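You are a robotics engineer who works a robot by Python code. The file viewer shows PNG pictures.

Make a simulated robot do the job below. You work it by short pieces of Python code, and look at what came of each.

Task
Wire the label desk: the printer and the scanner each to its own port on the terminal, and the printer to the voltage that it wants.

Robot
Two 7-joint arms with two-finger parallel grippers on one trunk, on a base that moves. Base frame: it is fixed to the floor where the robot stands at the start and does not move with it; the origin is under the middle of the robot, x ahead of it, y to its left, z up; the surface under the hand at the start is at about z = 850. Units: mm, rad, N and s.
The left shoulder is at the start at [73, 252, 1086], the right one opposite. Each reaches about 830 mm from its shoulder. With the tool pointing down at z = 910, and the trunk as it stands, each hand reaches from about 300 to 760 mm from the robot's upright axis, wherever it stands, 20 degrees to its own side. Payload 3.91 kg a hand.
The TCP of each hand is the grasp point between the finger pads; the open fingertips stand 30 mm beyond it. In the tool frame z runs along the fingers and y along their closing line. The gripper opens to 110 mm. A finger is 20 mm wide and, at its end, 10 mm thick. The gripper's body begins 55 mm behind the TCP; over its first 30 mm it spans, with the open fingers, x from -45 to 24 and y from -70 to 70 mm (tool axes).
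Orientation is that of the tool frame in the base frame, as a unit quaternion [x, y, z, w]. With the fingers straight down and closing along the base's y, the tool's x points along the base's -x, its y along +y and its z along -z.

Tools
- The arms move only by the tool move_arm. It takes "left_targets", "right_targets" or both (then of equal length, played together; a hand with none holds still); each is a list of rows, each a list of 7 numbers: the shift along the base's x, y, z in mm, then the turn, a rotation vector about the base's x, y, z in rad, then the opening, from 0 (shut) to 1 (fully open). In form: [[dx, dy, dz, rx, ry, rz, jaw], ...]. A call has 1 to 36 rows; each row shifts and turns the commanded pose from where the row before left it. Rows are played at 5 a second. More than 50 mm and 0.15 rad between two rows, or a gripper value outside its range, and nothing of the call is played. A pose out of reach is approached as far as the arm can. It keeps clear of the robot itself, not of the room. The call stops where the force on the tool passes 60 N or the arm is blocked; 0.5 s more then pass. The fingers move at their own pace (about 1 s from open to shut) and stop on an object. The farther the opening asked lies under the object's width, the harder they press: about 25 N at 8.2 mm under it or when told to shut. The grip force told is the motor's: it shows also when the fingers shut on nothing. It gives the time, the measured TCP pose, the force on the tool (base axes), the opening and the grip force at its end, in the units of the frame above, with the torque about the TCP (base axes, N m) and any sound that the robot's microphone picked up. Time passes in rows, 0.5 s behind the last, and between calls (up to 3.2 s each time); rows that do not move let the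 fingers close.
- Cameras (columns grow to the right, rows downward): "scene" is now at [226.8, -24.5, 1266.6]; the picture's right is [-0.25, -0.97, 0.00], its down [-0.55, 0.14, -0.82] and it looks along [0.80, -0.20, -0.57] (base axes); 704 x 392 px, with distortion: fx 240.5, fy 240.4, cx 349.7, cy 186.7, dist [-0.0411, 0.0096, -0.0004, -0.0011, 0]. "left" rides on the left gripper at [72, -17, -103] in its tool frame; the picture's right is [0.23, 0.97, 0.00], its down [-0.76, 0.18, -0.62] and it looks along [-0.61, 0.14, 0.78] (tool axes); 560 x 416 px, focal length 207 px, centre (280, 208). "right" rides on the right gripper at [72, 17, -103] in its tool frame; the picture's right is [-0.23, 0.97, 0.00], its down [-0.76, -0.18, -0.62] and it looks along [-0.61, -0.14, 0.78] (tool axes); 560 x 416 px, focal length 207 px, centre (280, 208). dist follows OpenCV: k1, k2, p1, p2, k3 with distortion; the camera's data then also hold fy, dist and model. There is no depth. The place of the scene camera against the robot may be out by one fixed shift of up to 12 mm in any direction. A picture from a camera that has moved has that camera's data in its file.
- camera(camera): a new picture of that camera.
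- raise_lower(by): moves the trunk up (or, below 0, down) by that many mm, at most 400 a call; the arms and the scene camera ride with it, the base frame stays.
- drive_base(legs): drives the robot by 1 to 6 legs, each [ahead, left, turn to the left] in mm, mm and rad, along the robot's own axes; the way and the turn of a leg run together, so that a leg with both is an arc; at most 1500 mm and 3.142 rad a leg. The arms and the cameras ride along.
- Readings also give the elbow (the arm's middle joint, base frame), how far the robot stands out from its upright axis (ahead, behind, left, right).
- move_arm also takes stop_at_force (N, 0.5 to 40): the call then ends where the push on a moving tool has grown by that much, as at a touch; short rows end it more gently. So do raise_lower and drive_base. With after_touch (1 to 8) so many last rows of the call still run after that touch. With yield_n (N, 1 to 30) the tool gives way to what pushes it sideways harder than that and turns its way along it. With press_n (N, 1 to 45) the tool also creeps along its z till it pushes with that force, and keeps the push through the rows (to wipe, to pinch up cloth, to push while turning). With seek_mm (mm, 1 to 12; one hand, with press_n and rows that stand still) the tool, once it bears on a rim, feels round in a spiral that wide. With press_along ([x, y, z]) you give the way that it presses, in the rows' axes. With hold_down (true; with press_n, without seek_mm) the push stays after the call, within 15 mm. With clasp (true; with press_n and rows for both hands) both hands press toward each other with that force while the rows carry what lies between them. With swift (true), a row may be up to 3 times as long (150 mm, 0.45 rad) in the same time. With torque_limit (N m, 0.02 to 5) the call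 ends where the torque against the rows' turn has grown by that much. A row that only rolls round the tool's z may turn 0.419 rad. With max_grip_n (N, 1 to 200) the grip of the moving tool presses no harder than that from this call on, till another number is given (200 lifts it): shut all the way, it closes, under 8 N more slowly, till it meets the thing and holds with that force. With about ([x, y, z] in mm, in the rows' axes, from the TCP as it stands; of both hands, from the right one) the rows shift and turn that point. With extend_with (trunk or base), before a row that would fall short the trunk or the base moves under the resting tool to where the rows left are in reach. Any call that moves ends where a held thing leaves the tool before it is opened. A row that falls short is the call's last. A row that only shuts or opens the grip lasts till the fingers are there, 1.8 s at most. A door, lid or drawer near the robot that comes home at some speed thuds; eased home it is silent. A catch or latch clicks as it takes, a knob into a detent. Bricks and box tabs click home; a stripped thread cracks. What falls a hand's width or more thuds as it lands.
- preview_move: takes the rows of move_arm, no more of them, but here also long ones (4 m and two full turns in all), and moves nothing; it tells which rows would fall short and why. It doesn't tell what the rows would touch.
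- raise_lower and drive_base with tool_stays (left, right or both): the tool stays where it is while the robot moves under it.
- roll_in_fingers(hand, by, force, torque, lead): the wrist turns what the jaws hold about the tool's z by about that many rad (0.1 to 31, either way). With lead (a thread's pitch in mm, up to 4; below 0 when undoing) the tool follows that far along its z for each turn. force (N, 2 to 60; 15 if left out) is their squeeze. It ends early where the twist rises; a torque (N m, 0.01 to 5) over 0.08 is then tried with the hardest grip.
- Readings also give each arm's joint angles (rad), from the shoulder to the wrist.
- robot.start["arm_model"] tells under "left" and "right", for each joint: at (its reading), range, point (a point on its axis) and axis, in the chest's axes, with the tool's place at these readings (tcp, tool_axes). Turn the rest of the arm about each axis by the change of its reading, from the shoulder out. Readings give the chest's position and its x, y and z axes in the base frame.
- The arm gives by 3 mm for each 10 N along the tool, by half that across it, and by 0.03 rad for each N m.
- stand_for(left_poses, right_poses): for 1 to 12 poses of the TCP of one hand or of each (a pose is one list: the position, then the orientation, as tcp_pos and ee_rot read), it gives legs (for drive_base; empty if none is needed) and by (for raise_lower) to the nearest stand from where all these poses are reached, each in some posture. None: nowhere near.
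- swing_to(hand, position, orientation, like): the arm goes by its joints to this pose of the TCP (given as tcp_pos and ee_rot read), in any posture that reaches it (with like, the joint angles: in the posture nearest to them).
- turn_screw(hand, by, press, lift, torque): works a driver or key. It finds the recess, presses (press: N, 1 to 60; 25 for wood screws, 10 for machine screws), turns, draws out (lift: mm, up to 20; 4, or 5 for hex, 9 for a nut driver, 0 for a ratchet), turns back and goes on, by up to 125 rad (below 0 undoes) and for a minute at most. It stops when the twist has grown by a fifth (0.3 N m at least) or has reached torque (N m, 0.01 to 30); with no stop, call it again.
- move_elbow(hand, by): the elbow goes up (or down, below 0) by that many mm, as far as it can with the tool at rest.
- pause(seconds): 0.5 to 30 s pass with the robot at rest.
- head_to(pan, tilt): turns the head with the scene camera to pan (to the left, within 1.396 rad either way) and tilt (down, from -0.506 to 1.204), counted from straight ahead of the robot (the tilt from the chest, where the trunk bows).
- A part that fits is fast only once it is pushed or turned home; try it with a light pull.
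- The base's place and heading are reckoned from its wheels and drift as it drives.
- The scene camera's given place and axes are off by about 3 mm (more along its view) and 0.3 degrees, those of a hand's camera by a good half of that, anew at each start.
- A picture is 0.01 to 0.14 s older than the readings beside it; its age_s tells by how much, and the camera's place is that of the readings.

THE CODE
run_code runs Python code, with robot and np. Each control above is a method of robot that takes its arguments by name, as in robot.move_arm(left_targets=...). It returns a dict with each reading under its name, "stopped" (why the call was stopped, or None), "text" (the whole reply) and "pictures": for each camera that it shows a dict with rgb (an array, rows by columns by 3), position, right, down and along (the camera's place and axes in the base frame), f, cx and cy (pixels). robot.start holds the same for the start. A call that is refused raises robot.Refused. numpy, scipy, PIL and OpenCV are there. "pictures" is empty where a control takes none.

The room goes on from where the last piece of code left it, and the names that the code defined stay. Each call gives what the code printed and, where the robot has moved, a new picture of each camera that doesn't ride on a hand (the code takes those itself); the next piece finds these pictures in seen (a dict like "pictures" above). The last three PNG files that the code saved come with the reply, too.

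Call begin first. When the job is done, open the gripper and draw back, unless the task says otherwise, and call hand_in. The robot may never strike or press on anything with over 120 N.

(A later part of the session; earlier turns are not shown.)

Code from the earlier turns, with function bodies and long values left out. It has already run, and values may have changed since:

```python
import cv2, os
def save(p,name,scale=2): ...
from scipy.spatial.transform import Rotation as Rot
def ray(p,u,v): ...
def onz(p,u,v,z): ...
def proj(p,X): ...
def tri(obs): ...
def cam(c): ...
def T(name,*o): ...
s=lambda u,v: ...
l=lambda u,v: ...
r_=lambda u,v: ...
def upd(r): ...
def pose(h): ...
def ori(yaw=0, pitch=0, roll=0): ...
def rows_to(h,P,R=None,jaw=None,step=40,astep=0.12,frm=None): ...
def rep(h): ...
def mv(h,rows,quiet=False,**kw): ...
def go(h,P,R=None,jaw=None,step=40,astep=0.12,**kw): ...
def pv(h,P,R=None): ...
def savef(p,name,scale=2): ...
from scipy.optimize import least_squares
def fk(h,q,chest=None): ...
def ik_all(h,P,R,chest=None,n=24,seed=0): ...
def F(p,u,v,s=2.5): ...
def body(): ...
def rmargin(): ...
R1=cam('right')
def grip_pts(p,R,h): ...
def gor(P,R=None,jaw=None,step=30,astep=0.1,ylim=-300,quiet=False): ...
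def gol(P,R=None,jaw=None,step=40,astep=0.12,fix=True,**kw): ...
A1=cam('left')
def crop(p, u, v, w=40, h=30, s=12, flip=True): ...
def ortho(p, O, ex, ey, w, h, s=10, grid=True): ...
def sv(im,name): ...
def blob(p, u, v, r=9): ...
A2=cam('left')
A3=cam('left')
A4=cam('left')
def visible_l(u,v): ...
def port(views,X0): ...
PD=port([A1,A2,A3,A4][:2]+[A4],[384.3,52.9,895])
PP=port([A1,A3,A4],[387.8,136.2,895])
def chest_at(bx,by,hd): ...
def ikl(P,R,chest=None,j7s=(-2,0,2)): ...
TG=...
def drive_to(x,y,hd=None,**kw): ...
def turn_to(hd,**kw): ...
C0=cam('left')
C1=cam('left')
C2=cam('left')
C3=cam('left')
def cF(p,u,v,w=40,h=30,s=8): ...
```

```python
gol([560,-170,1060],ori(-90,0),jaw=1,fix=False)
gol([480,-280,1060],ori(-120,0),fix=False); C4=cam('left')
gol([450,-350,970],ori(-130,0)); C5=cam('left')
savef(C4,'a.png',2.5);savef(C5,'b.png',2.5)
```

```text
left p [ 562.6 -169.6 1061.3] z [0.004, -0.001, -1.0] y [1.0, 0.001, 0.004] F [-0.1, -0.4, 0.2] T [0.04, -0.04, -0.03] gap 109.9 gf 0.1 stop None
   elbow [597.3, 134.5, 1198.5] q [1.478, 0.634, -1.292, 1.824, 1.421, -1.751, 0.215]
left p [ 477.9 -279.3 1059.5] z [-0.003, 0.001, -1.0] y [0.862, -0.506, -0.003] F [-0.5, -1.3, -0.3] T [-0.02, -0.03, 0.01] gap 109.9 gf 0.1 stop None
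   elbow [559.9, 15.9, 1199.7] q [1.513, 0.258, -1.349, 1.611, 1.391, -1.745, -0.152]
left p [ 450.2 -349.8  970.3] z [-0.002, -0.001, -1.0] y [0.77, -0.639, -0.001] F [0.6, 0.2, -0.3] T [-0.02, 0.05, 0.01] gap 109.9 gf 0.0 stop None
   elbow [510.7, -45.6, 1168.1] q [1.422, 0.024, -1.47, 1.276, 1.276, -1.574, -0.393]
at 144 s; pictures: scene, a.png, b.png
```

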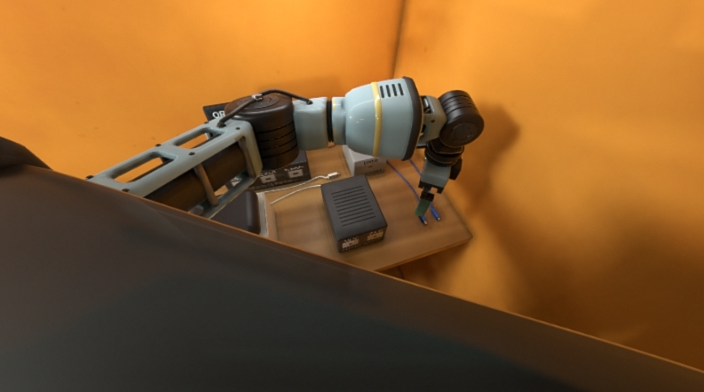

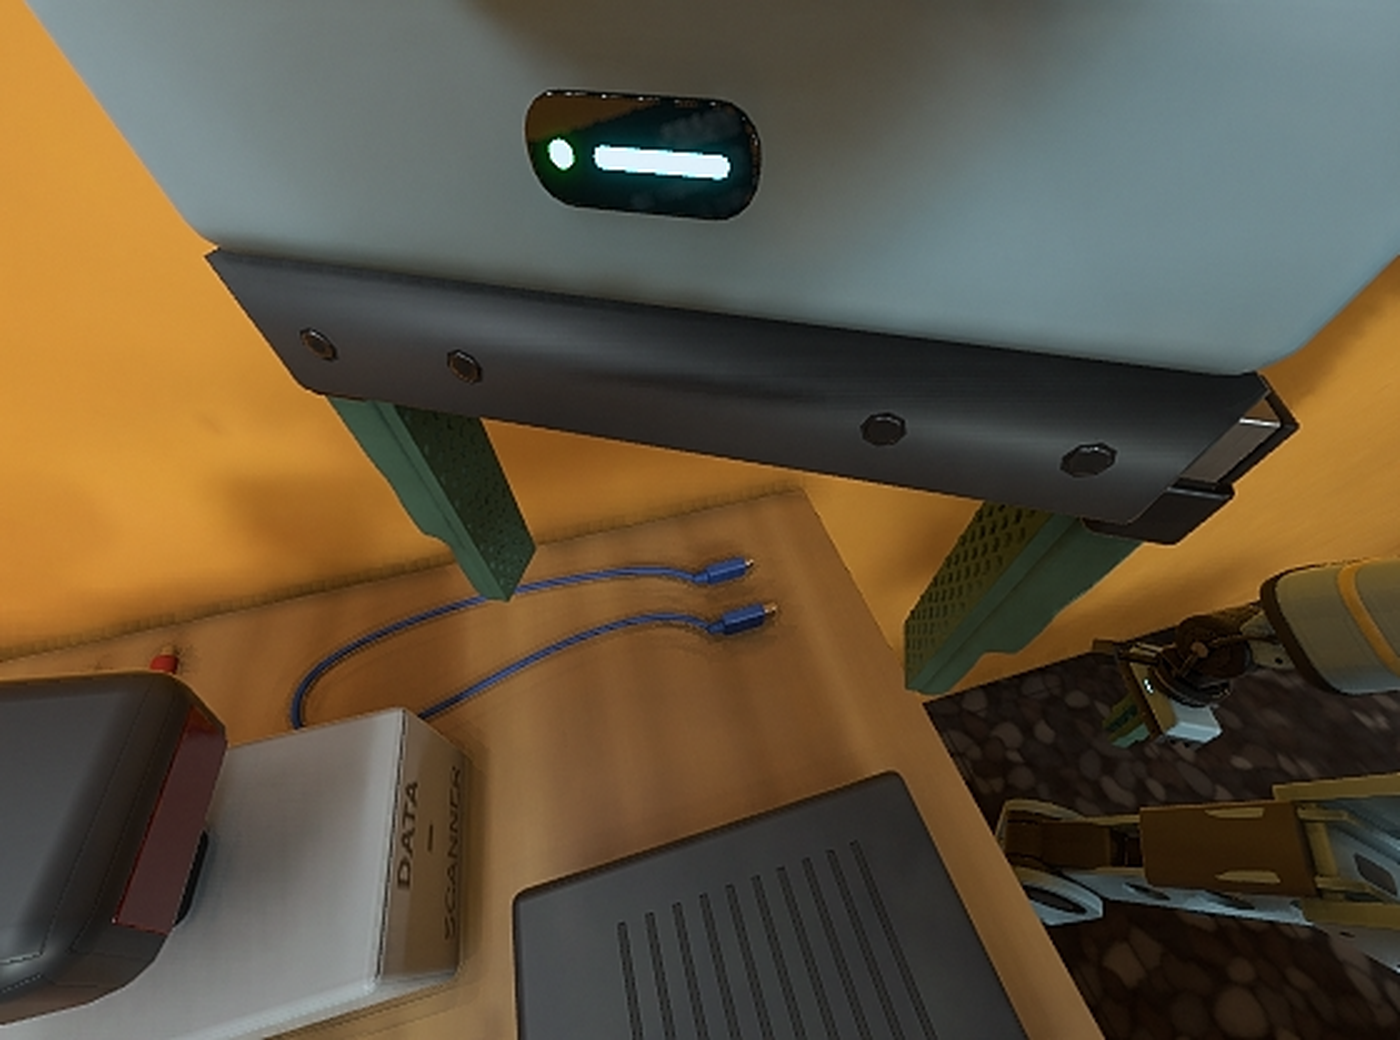

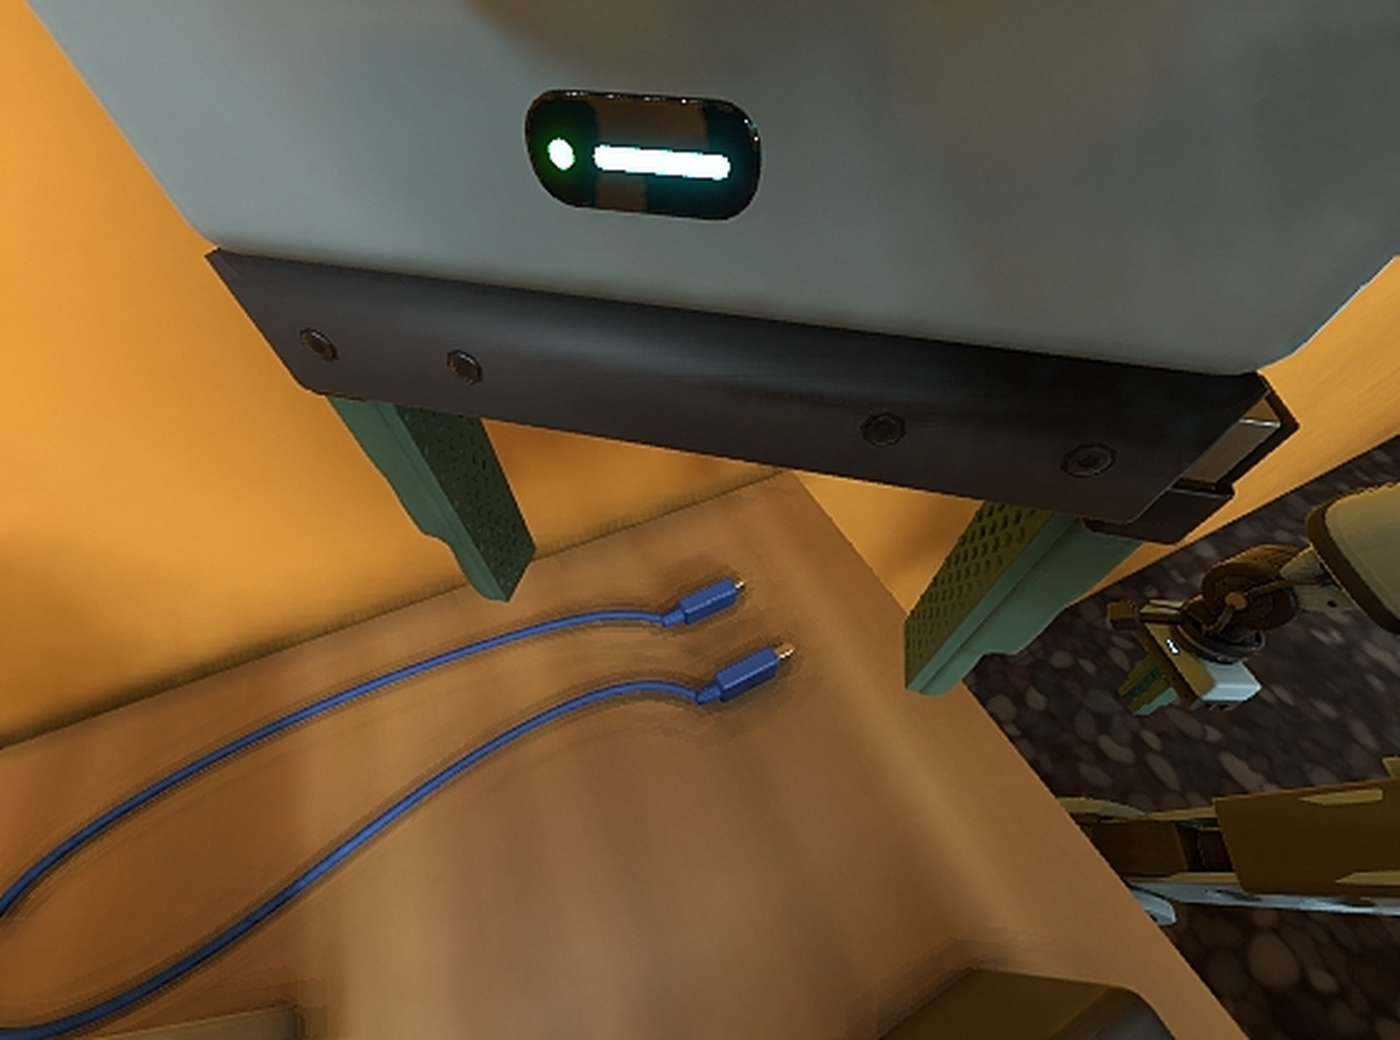

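```python
gol([425,-345,925],ori(-100,0)); C6=cam('left')
savef(C6,'b.png',2.5)
T('blue A tip',F(C4,776,608),F(C5,793,651))
T('blue C tip',F(C4,753,564),F(C5,745,585))
T('desk corner',F(C4,800,488),F(C5,790,470))
print([onz(*F(C5,*uv),848) for uv in[(0,748),(400,603),(700,495)]])
a=proj(C6,[420,-360,857]);b=proj(C6,[420,-402,857])
sv(np.vstack([np.hstack([cF(C5,730,640),crop(C6,*((a+b)/2),40,30,8)])]),'a.png')
```

```text
left p [ 425.  -345.7  923.9] z [0.003, 0.003, -1.0] y [0.984, -0.18, 0.003] F [0.5, -0.7, -0.5] T [-0.01, -0.01, 0.05] gap 109.9 gf 0.0 stop None
   elbow [498.1, -48.8, 1139.4] q [1.323, 0.002, -1.491, 1.285, 1.182, -1.541, 0.157]
blue A tip [ 401.67 -352.34  858.73] [[0.5, -0.4], [-0.6, 0.8]]
blue C tip [ 396.57 -401.95  837.8 ] [[0.3, -0.3], [-0.3, 0.5]]
desk corner [ 333.42 -457.95  843.91] [[0.0, 0.0], [0.0, 0.0]]
[array([ 716.58, -466.02,  848.  ]), array([ 559.79, -463.95,  848.  ]), array([ 394.2 , -461.23,  848.  ])]
at 147 s; pictures: scene, b.png, a.png
```

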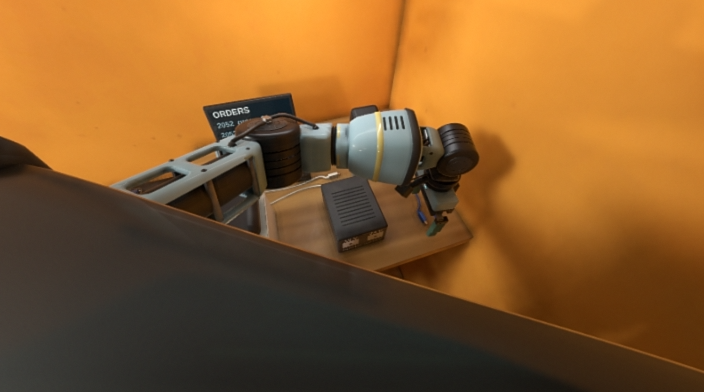

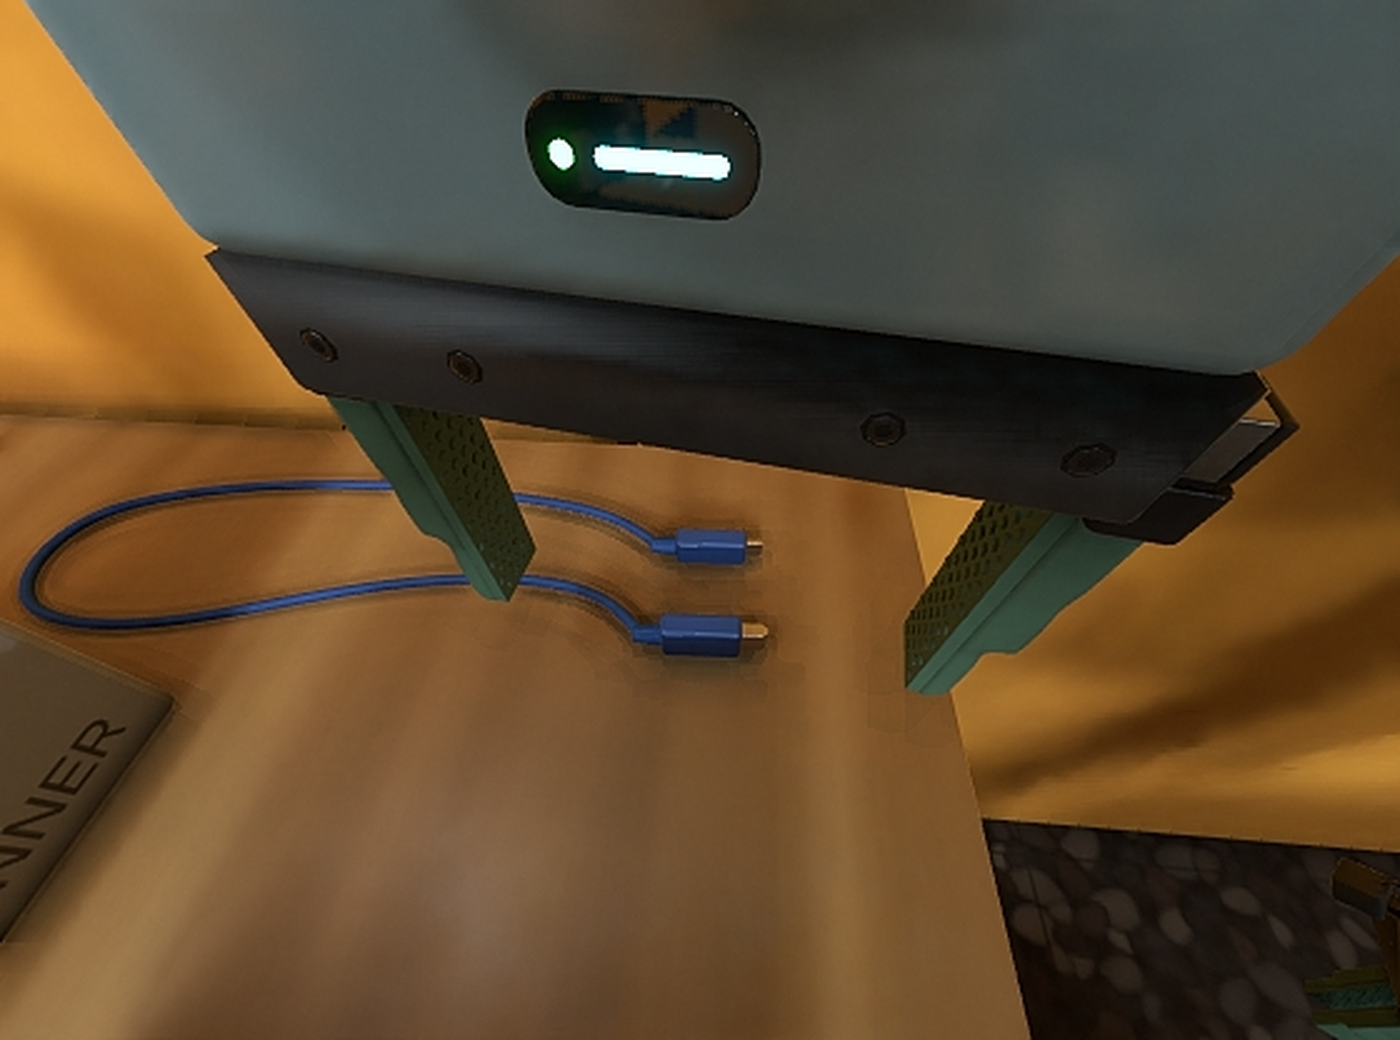

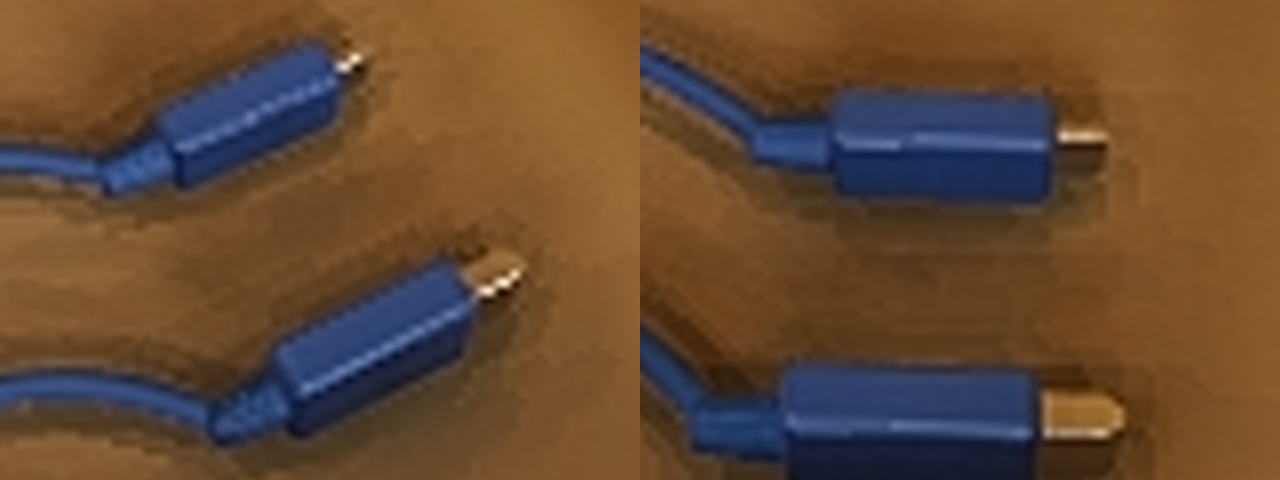

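```python
gol([450,-330,1060],ori(-90,0),fix=False)
V=[]
for P,R in [([500,-280,1000],ori(0,15)),([540,-300,960],ori(10,10)),([520,-220,1010],ori(-25,20)),([560,-130,1010],ori(0,20)),([590,-80,970],ori(0,15)),([600,-70,970],ori(30,10)),([600,-60,1060],ori(25,0)),([610,60,1070],ori(0,0)),([610,60,1070],ori(-40,0))]:
    r=gol(P,R,jaw=1,fix=False)
    if r['stopped']: break
    upd(robot.pause(seconds=0.5)); p=cam('left'); p['tcp']=pose('left'); V.append(p)
def mosaic(ps,name,nc=3):
    ims=[p['rgb'][::-1,::-1] for p in ps]
    while len(ims)%nc: ims.append(np.zeros_like(ims[0]))
    sv(np.vstack([np.hstack(ims[i:i+nc]) for i in range(0,len(ims),nc)]),name)
mosaic(V,'a.png')
savef(V[7],'b.png',2.5); savef(V[4],'c.png',2.5)
```

```text
left p [ 451.3 -330.3 1059.1] z [-0.001, -0.004, -1.0] y [1.0, -0.0, -0.001] F [0.1, 0.1, -0.2] T [-0.05, -0.02, -0.01] gap 109.9 gf 0.1 stop None
   elbow [531.1, -35.8, 1196.6] q [1.504, 0.08, -1.325, 1.429, 1.335, -1.761, 0.365]
left p [ 499.2 -278.2 1002.6] z [0.258, -0.003, -0.966] y [-0.007, 1.0, -0.005] F [1.1, 0.2, 1.0] T [0.01, 0.03, 0.01] gap 109.9 gf 0.1 stop None
   elbow [550.0, 12.6, 1158.2] q [1.384, 0.234, -1.389, 1.646, 1.019, -1.794, 1.963]
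left p [ 541.  -300.8  960. ] z [0.169, 0.036, -0.985] y [-0.171, 0.985, 0.007] F [-0.8, 1.3, 4.2] T [0.21, 0.1, 0.1] gap 109.9 gf 0.0 stop None
   elbow [538.5, 2.3, 1141.1] q [1.335, 0.18, -1.356, 1.351, 1.021, -1.693, 1.913]
left p [ 520.3 -219.8 1010.8] z [0.308, -0.148, -0.94] y [0.418, 0.909, -0.006] F [0.0, -0.3, -0.3] T [-0.02, 0.03, 0.01] gap 109.9 gf 0.0 stop None
   elbow [582.9, 93.1, 1168.8] q [1.4, 0.496, -1.435, 1.962, 0.965, -1.672, 1.606]
left p [ 559.5 -130.3 1009.6] z [0.343, -0.0, -0.939] y [0.002, 1.0, 0.0] F [-0.3, 0.3, 0.2] T [-0.02, -0.02, -0.01] gap 109.9 gf 0.2 stop None
   elbow [587.3, 163.7, 1167.6] q [1.346, 0.703, -1.381, 2.086, 0.984, -1.794, 1.925]
left p [588.6 -78.2 970.3] z [0.26, 0.001, -0.966] y [-0.006, 1.0, -0.001] F [0.3, 0.9, -0.6] T [0.03, -0.02, -0.01] gap 109.9 gf 0.1 stop None
   elbow [584.5, 225.2, 1163.1] q [1.279, 0.894, -1.391, 2.084, 1.005, -1.621, 1.801]
left p [600.6 -70.8 970.3] z [0.147, 0.083, -0.986] y [-0.502, 0.865, -0.002] F [-0.9, -1.4, -1.0] T [0.0, 0.01, 0.0] gap 109.9 gf 0.1 stop None
   elbow [581.6, 222.3, 1158.7] q [1.246, 0.873, -1.312, 1.972, 1.126, -1.688, 2.208]
left p [ 600.1  -59.7 1059.3] z [0.002, 0.0, -1.0] y [-0.413, 0.911, -0.0] F [1.0, 0.4, -0.1] T [-0.01, 0.0, 0.0] gap 109.9 gf 0.2 stop None
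   elbow [581.2, 245.4, 1193.6] q [1.347, 0.953, -1.148, 1.995, 1.428, -1.768, 2.046]
left p [ 610.9   60.3 1071.2] z [0.002, -0.004, -1.0] y [0.004, 1.0, -0.004] F [-0.4, 0.5, -0.9] T [-0.01, -0.02, 0.01] gap 109.9 gf 0.0 stop None
   elbow [534.9, 358.5, 1228.1] q [1.274, 1.344, -1.077, 2.159, 1.529, -1.679, 1.419]
left p [ 608.8   59.1 1068.9] z [-0.003, 0.003, -1.0] y [0.638, 0.77, 0.001] F [-0.5, 0.0, -0.2] T [0.01, 0.01, 0.03] gap 109.9 gf 0.0 stop None
   elbow [534.2, 355.5, 1228.4] q [1.307, 1.342, -1.124, 2.157, 1.532, -1.67, 0.735]
at 165 s; pictures: scene, a.png, b.png, c.png
```

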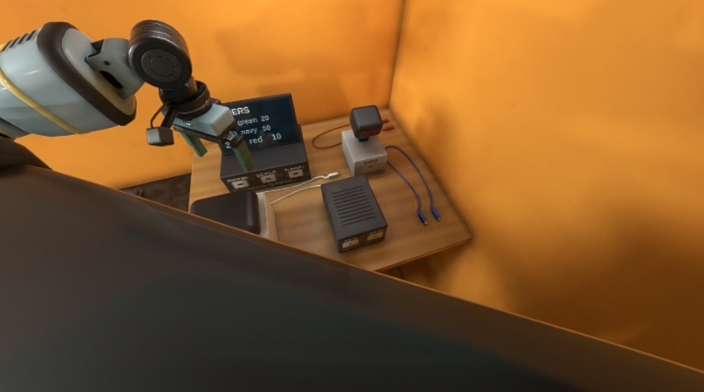

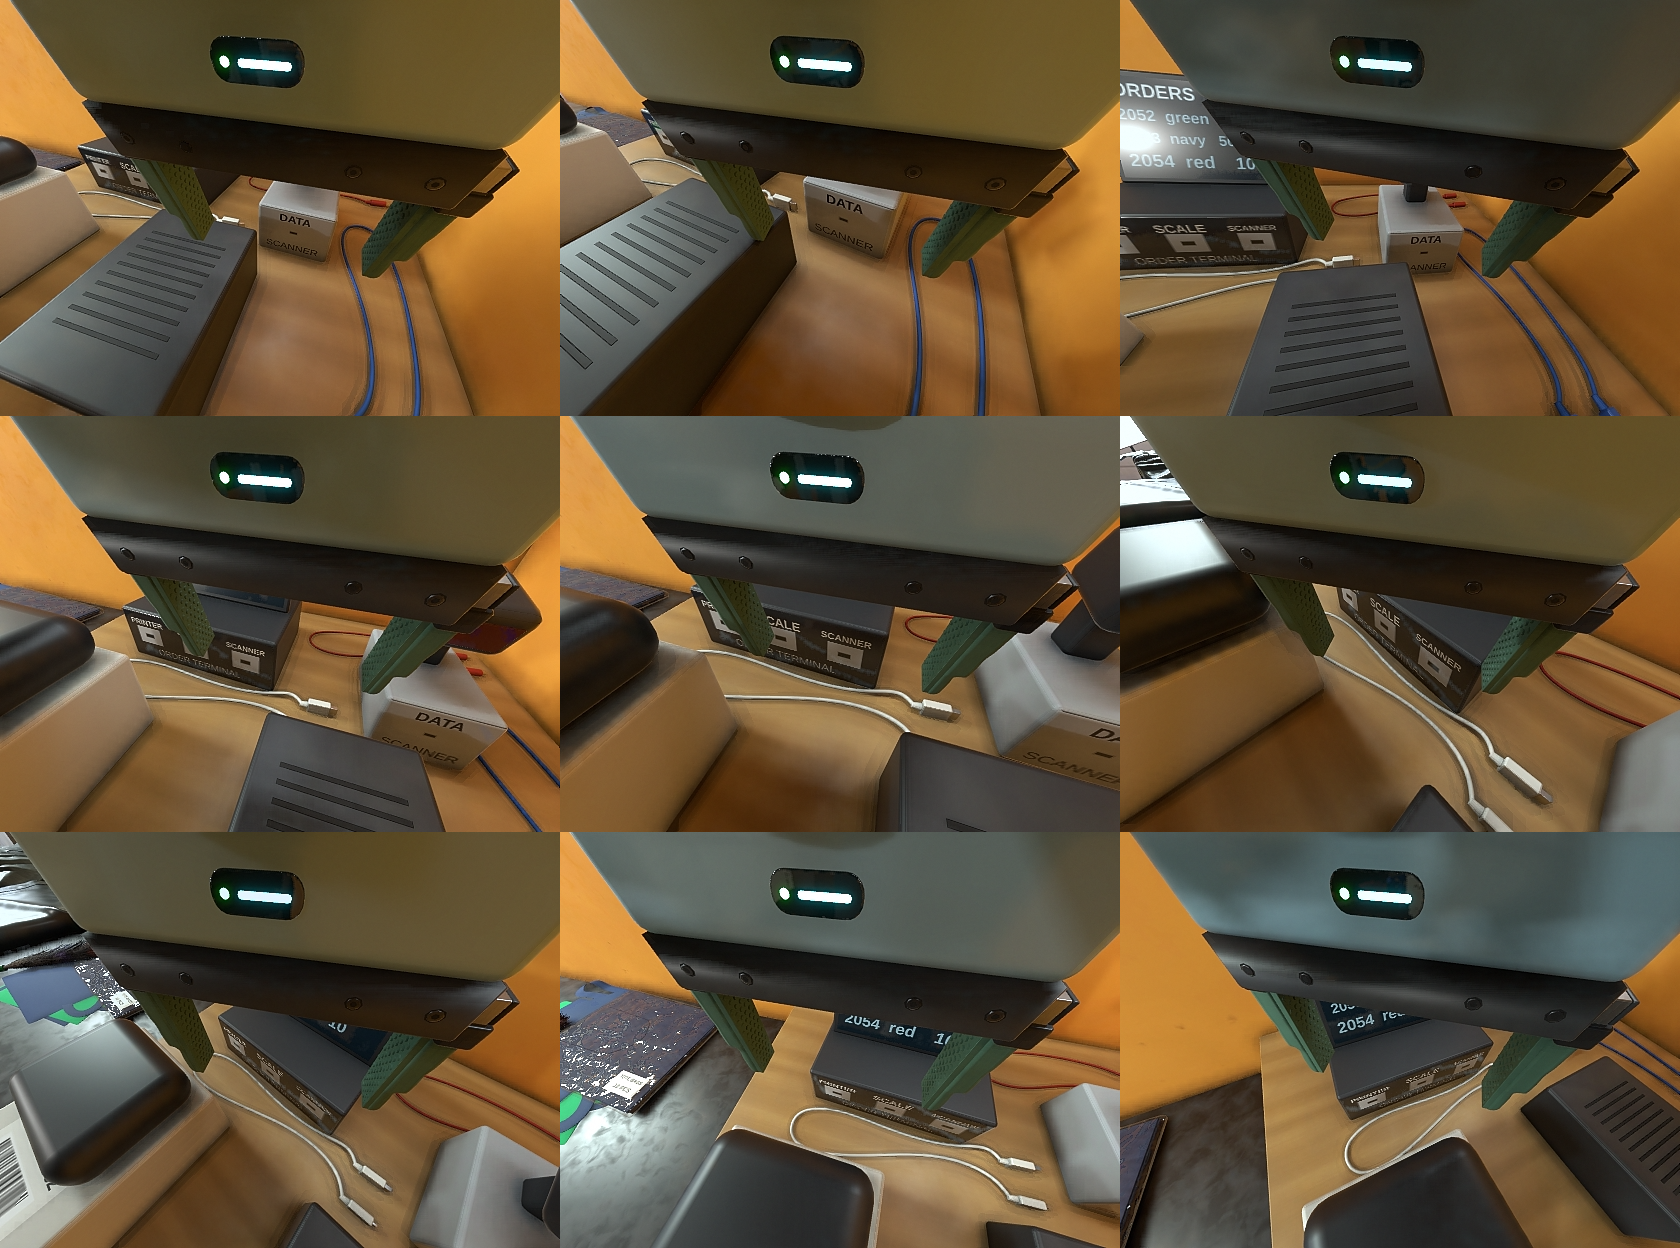

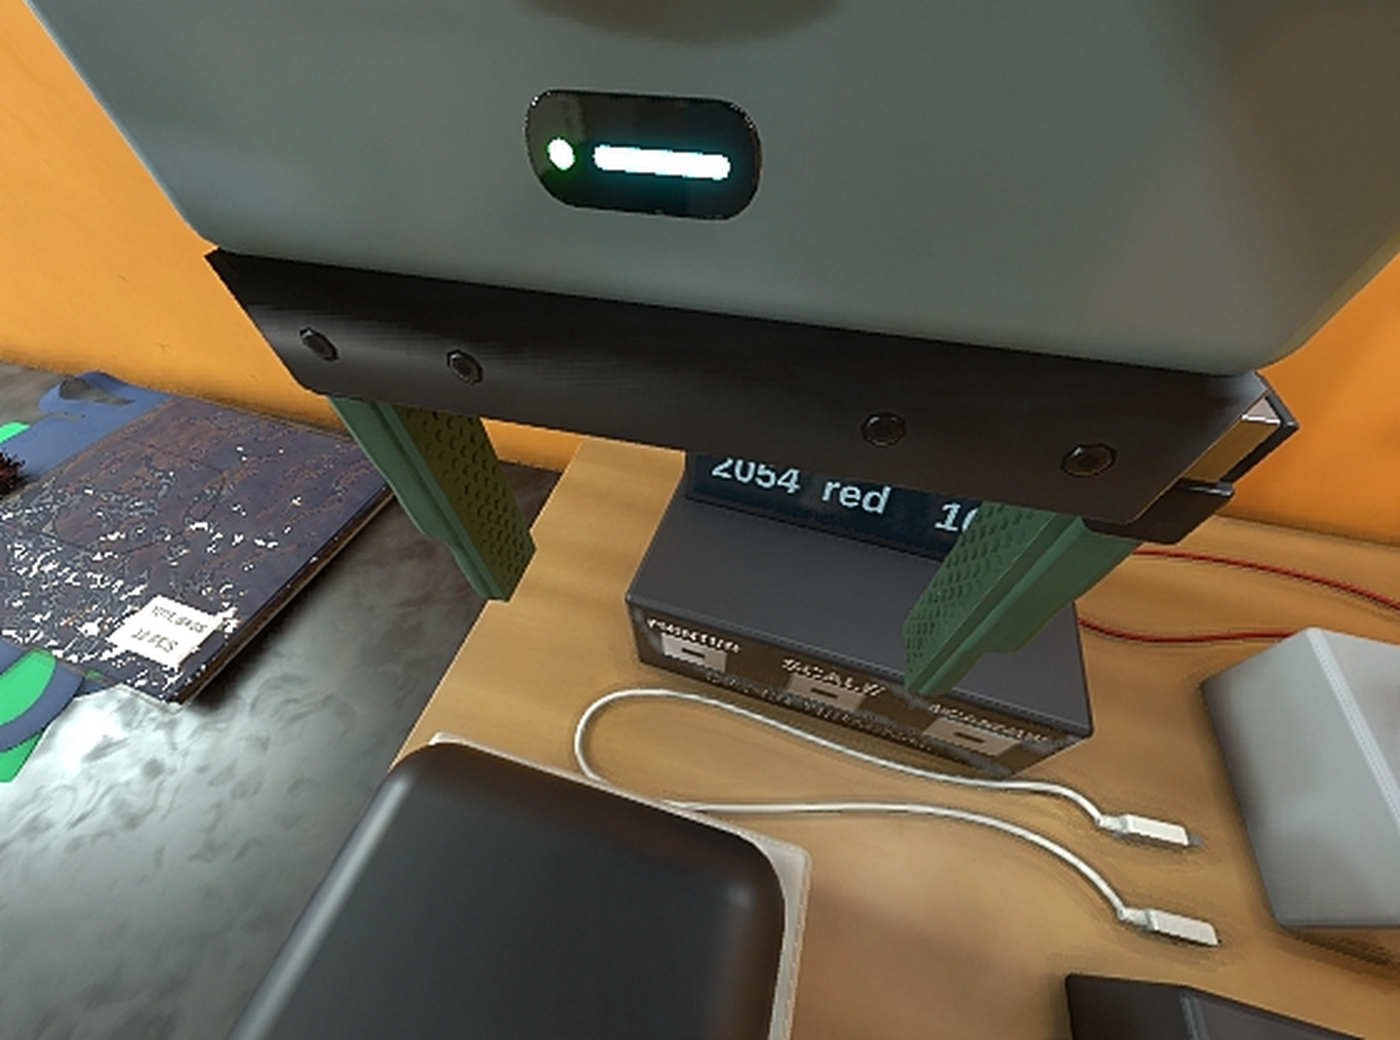

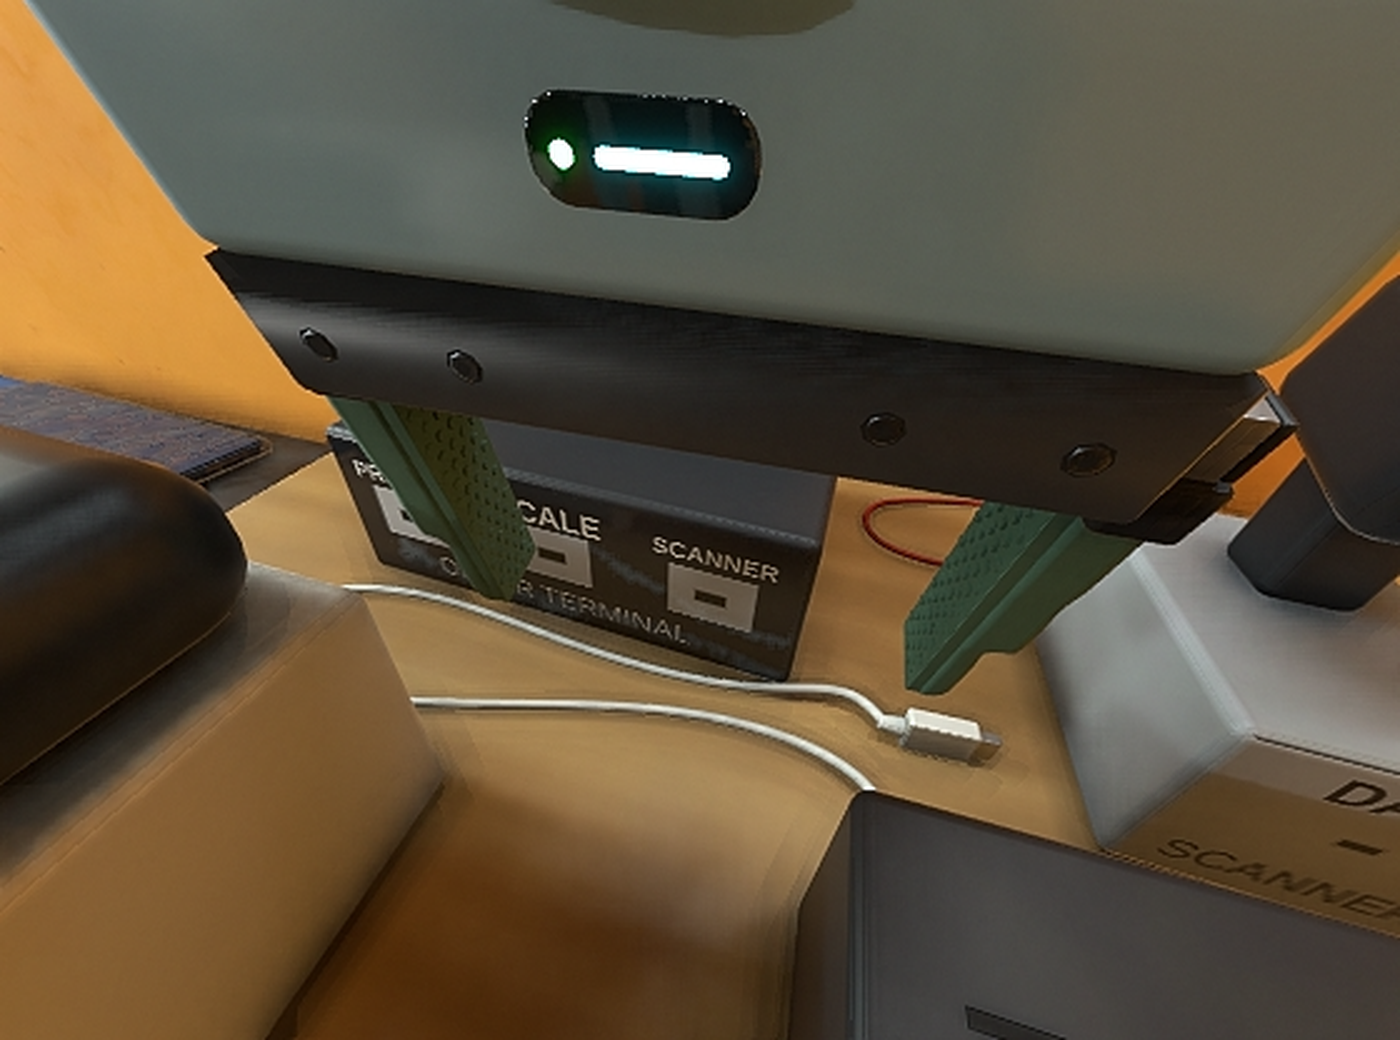

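```python
pts0={'tS':[648,-72,893],'tM':[654,3,893],'tP':[660,76,893],'sc':[603,-280,892]}
views=V+[C0,C4]
vis={0:['sc','tP'],1:['sc'],2:['sc','tS','tM'],3:['sc','tS','tP'],4:['sc','tS'],5:['tS','tM'],6:['tS','tM'],7:['tS','tM','tP'],8:['tS','tM','tP'],9:['sc','tS','tM'],10:['sc']}
OBS=[];tiles=[]
for i,ns in vis.items():
    for n in ns:
        u,v=proj(views[i],pts0[n]); 
        try: _,a,b=blob(views[i],u,v,7)
        except Exception as e: print(i,n,e); continue
        OBS.append((i,n,a,b)); t=crop(views[i],a,b,12,10,8); cv2.drawMarker(t,(96,80),(0,255,0),0,8); cv2.putText(t,f'{i}{n}',(2,14),0,.5,(255,0,255),1); tiles.append(t)
while len(tiles)%6: tiles.append(tiles[0]*0)
sv(np.vstack([np.hstack(tiles[i:i+6]) for i in range(0,len(tiles),6)]),'a.png')
for n in pts0: print(n,tri([(views[i],a,b) for i,m,a,b in OBS if m==n]))
```

```text
tS (array([645.56, -73.88, 895.87]), [[-2.2, 0.8], [0.2, 0.3], [0.1, -1.0], [2.4, 0.2], [2.0, -0.2], [0.9, 0.6], [-0.4, 1.5], [-1.3, 0.7]])
tM (array([652.13,   0.74, 895.05]), [[-2.9, 0.5], [2.2, -0.0], [1.8, -0.1], [0.8, 0.6], [-0.3, 1.4], [-1.8, 0.7]])
tP (array([655.99,  74.51, 894.89]), [[2.3, -1.3], [1.1, -1.0], [-1.2, 4.2], [-1.6, 0.2]])
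sc (array([ 602.43, -278.91,  893.94]), [[1.4, -0.4], [0.9, -0.5], [-0.4, 1.0], [1.8, 1.2], [1.4, -0.2], [0.6, 0.8], [-1.4, 4.7]])
at 165 s; pictures: a.png
```

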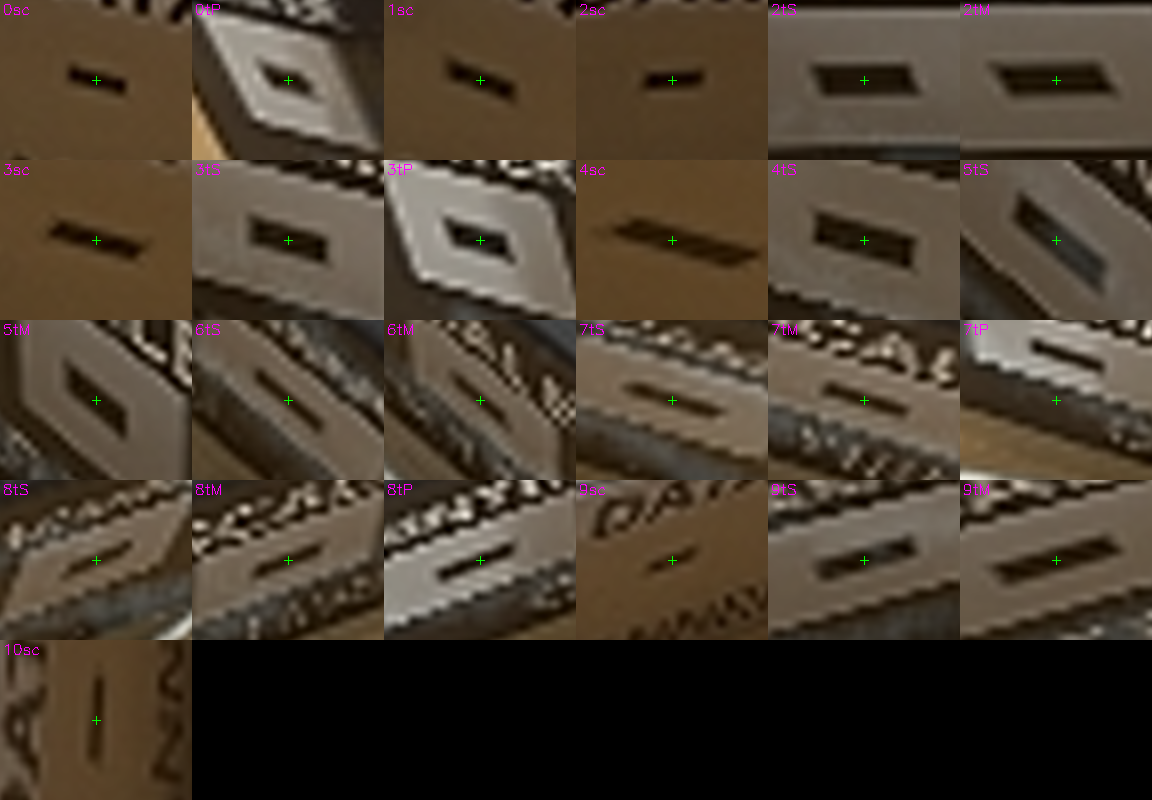

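```python
OBS=[o for o in OBS if not(o[0]==7 and o[1]=='tP')]
ALL=[(views[i],n,a,b) for i,n,a,b in OBS]
for p in (A1,A2,A4): ALL.append((p,'PD',*blob(p,*proj(p,PD))[1:]))
for p in (A1,A2,A3,A4): ALL.append((p,'PP',*blob(p,*proj(p,PP))[1:]))
def add(n,*os):
    for p,u,v in os: ALL.append((p,n,u,v))
add('ttFR',F(C3,565,825),F(C2,587,720),F(C1,588,778),F(C0,476,770),F(V[7],1090,735),F(V[4],822,543))
add('tbFR',F(C3,615,862),F(C2,620,782),F(C0,497,852),F(V[4],789,680))
add('sbFL',F(C1,720,641),F(C0,711,839),F(C3,780,588),F(C2,757,569),F(V[4],1098,850),F(V[7],1277,925),F(C4,458,972))
add('Arear',F(C3,686,742),F(C2,676,690),F(C0,572,840),F(V[7],1103,824),F(V[4],881,725))
add('Crear',F(C3,790,765),F(C2,762,707),F(C0,592,915),F(V[7],1121,915))
add('bAr',F(C4,711,630),F(C5,699,699),F(C6,636,635))
add('bCr',F(C4,697,578),F(C5,664,622),F(C6,654,546))
names=sorted({o[1] for o in ALL}); X0=np.array([tri([(p,u,v) for p,m,u,v in ALL if m==n])[0] for n in names])
vid={};[vid.setdefault(id(o[0]),len(vid)) for o in ALL]
def corr(p,he,dv=None):
    C=np.array([p['right'],p['down'],p['along']]).T
    pos=p['position']+C@he[:3]; C2=C@Rot.from_rotvec(he[3:6]).as_matrix()
    if dv is not None: pos=pos+dv[:3]; C2=Rot.from_rotvec(dv[3:]).as_matrix()@C2
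    q=dict(p); q.update(position=pos,right=C2[:,0],down=C2[:,1],along=C2[:,2],cx=279.5,cy=207.5); 
    if len(he)>6: q['f']=p['f']*(1+he[6])
    return q
def fit(sp=0.3,sr=0.001,sf=0.001):
    nv=len(vid)
    def res(x):
        he=x[:7]; X=x[7:7+3*len(names)].reshape(-1,3); dv=x[7+3*len(names):].reshape(-1,6)
        r=[(proj(corr(p,he,dv[vid[id(p)]]),X[names.index(n)])-[u,v])/(0.25 if len(n)==2 else 0.7) for p,n,u,v in ALL]
        return np.r_[np.ravel(r),he[:3]/2.5,he[3:6]/0.005,he[6]/sf,(dv/[sp,sp,sp,sr,sr,sr]).ravel()]
    s_=least_squares(res,np.r_[np.zeros(7),X0.ravel(),np.zeros(6*nv)],x_scale='jac',max_nfev=15)
    he=s_.x[:7]; X=s_.x[7:7+3*len(names)].reshape(-1,3); dv=s_.x[7+3*len(names):].reshape(-1,6)
    print('cost',s_.cost,'he',he[:3],np.degrees(he[3:6]),he[6],'dv rms',dv[:,:3].std(0),np.degrees(dv[:,3:].std(0)))
    return he,dict(zip(names,X)),dv
he,X,dv=fit(); print(X)
for p,n,u,v in ALL: print(vid[id(p)],n,(proj(corr(p,he),X[n])-[u,v]).round(1),end='; ')
```

```text
cost 57.13367315483483 he [1.32 1.3  2.66] [-0.03  0.15 -0.2 ] 0.0003973890869944648 dv rms [0.25 0.26 0.11] [0.03 0.03 0.04]
{'Arear': array([ 633.63, -151.18,  860.34]), 'Crear': array([ 594.54, -153.39,  857.09]), 'PD': array([387.56,  56.71, 895.53]), 'PP': array([392.55, 140.92, 895.15]), 'bAr': array([ 449.88, -354.74,  858.64]), 'bCr': array([ 447.92, -394.55,  857.46]), 'sbFL': array([ 608.82, -230.01,  851.36]), 'sc': array([ 604.8 , -277.02,  894.76]), 'tM': array([654.25,   3.25, 895.52]), 'tP': array([660.24,  77.19, 895.45]), 'tS': array([648.31, -71.17, 895.71]), 'tbFR': array([ 647.53, -109.93,  855.64]), 'ttFR': array([ 648.24, -109.68,  934.77])}
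0 sc [ 0.4 -0.4]; 0 tP [ 0.6 -0.2]; 1 sc [-0.6  0. ]; 2 sc [-0.7  0.5]; 2 tS [-1.2  0.6]; 2 tM [-1.5  0.6]; 3 sc [0.2 0.3]; 3 tS [-0.1  0.2]; 3 tP [-0.3  0.1]; 4 sc [-2.  -1.7]; 4 tS [-0.2 -1. ]; 5 tS [0.3 0.7]; 5 tM [0.4 0.5]; 6 tS [0.5 0.2]; 6 tM [0.5 0.3]; 7 tS [0.3 0.2]; 7 tM [0.1 0.2]; 8 tS [-0.3  0.2]; 8 tM [-0.1  0.1]; 8 tP [-0.1  0.1]; 9 sc [ 0.6 -0.5]; 9 tS [ 0.4 -0.4]; 9 tM [ 0.6 -0.5]; 10 sc [ 0.6 -0.6]; 11 PD [0.7 0.3]; 12 PD [-1.2  0.2]; 13 PD [ 0.9 -0.2]; 11 PP [0.6 0.3]; 12 PP [-0.9  0.2]; 14 PP [-0.5 -0.5]; 13 PP [0.8 0. ]; 15 ttFR [-1.6  0. ]; 16 ttFR [2.3 0.2]; 17 ttFR [-0.2 -0.3]; 9 ttFR [ 0.4 -1.2]; 7 ttFR [-1.4  1.3]; 4 ttFR [ 0.1 -1.5]; 15 tbFR [-1.6  0.4]; 16 tbFR [1.5 0.8]; 9 tbFR [ 0.7 -0.2]; 4 tbFR [ 0.8 -1. ]; 17 sbFL [-0.2 -0.3]; 9 sbFL [ 1.5 -1.4]; 15 sbFL [-0.3 -0.6]; 16 sbFL [0.6 0.4]; 4 sbFL [-2.3 -1.1]; 7 sbFL [0.7 0.8]; 10 sbFL [ 0.8 -0.2]; 15 Arear [-1.  -0.1]; 16 Arear [0.7 0.6]; 9 Arear [ 0.5 -1.9]; 7 Arear [0.9 1.1]; 4 Arear [-1.5 -0.4]; 15 Crear [-1.   0.4]; 16 Crear [1.  0.2]; 9 Crear [ 0.7 -1.2]; 7 Crear [0.1 1. ]; 10 bAr [1. 0.]; 18 bAr [-0.6  0. ]; 19 bAr [-0.1 -0.1]; 10 bCr [ 1.3 -0.6]; 18 bCr [-0.9  0.3]; 19 bCr [-0.  0.];
at 165 s; pictures: none, as the robot has not moved
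```

```python
HE=he.copy()
def cl():
    upd(robot.pause(seconds=0.5)); p=corr(cam('left'),HE); p['tcp']=pose('left'); return p
cv=[corr(p,HE) for p in V]; cC=[corr(p,HE) for p in (C0,C1,C2,C3,C4,C5,C6)]
T('printer top BR',F(cv[7],808,855),F(cv[4],362,592))
T('printer bot BR',F(cv[4],443,785),(cv[3],559-152,415-(724-416)),(cv[5],559-(1323-1120),415-(686-416)))
T('printer top BL',F(cv[7],438,733),(cv[8],559-(1308-1120),415-(1213-832)))
T('term top FL',F(cv[7],626,597),(cv[8],559-(1338-1120),415-(1096-832)),F(cv[4],329,430))
T('screen top R',F(cC[1],172,583),F(cC[0],440,447))
T('screen bot R',F(cC[2],361,660),F(cC[1],443,738),F(cC[0],465,665))
T('PS top BL',F(cC[3],958,858),F(cC[2],875,745),F(cC[1],772,797),F(cC[0],535,958),F(cv[4],862,793))
T('PS top BR',F(cC[1],803,592),F(cC[0],780,850),F(cC[4],515,898))
T('PS top FR',F(cC[1],1082,655),F(cC[4],897,773))
T('scn top FL',F(cC[1],727,588),F(cC[0],721,768),F(cC[4],378,978),F(cv[4],1254,735))
T('scn top FR',F(cC[1],757,478),F(cC[0],864,726),F(cC[4],405,709))
T('scn top BL',F(cC[1],539,541),F(cC[0],652,619),F(cv[7],1310,629))
# boxes: origin (front-right-bottom corner), yaw, depth(x), width(y), z0,z1
BOX={'printer':([385,24],-3.4,190,150,850,960),'lid':([455,26],-3.4,118,138,960,1000),'term':([645.2,-110],-4.6,150,224,850,936),
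 'screen':([722,-116],-4.6,62,224,936,1058),'ps':([404,-241],-1.7,158,119,850,930),'scn':([603,-326],-1.7,128,96,850,930),'head':([630,-316],-1.7,75,72,970,1030),'neck':([665,-295],-1.7,28,28,930,975)}
def corners(b):
    o,yw,d,w,z0,z1=b; Rz=Rot.from_euler('z',yw,degrees=True)
    return np.array([np.r_[o,0]+Rz.apply([a,c,0])+[0,0,z] for a in(0,d) for c in(0,w) for z in(z0,z1)])
def overlay(p,name,s=2.5,flip=True):
    im=cv2.resize(p['rgb'],None,fx=s,fy=s,interpolation=cv2.INTER_CUBIC)
    for n,b in BOX.items():
        c=corners(b)
        for i in range(8):
            for k in(1,2,4):
                if not i&k:
                    L=np.linspace(c[i],c[i|k],12); L=L[(L-p['position'])@p['along']>30]
                    if len(L)>1: cv2.polylines(im,[((proj(p,L)+.5)*s).astype(np.int32)],False,(0,255,0),1)
    sv(im[::-1,::-1].copy() if flip else im,name)
overlay(cC[0],'a.png'); overlay(cv[6],'b.png'); overlay(cv[3],'c.png')
```

```text
printer top BR [571.1   11.06 949.56] [[-0.7, 1.1], [1.7, -1.1]]
printer bot BR [572.75  17.2  841.24] [[1.6, -0.6], [-0.2, 1.4], [-0.7, -1.4]]
printer top BL [572.08 157.36 967.19] [[1.6, -2.2], [0.0, 3.6]]
term top FL [667.24 115.17 933.04] [[-0.6, 0.7], [0.0, -0.8], [0.2, -0.1]]
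screen top R [ 771.71 -114.6  1057.38] [[0.4, 2.9], [1.1, -1.3]]
screen bot R [ 722.3  -109.48  936.57] [[1.1, -0.7], [-0.6, 0.1], [-0.3, 0.3]]
PS top BL [ 563.27 -124.35  929.11] [[-2.1, 0.2], [2.0, 0.0], [-0.0, 0.4], [1.3, 0.1], [-1.1, -2.0]]
PS top BR [ 562.39 -240.76  924.73] [[0.1, 0.3], [0.0, -0.5], [0.2, -0.2]]
PS top FR [ 405.12 -237.44  925.26] [[-0.1, -0.1], [0.2, 0.0]]
scn top FL [ 608.19 -230.59  928.72] [[0.4, 0.7], [-0.2, -1.0], [1.6, -2.0], [-0.6, -1.2]]
scn top FR [ 605.54 -327.28  923.73] [[-0.2, -0.1], [0.2, -0.3], [0.6, 0.5]]
scn top BL [ 731.9  -233.72  929.34] [[-0.1, -0.0], [-0.0, 0.4], [0.4, -0.3]]
at 165 s; pictures: a.png, b.png, c.png
```

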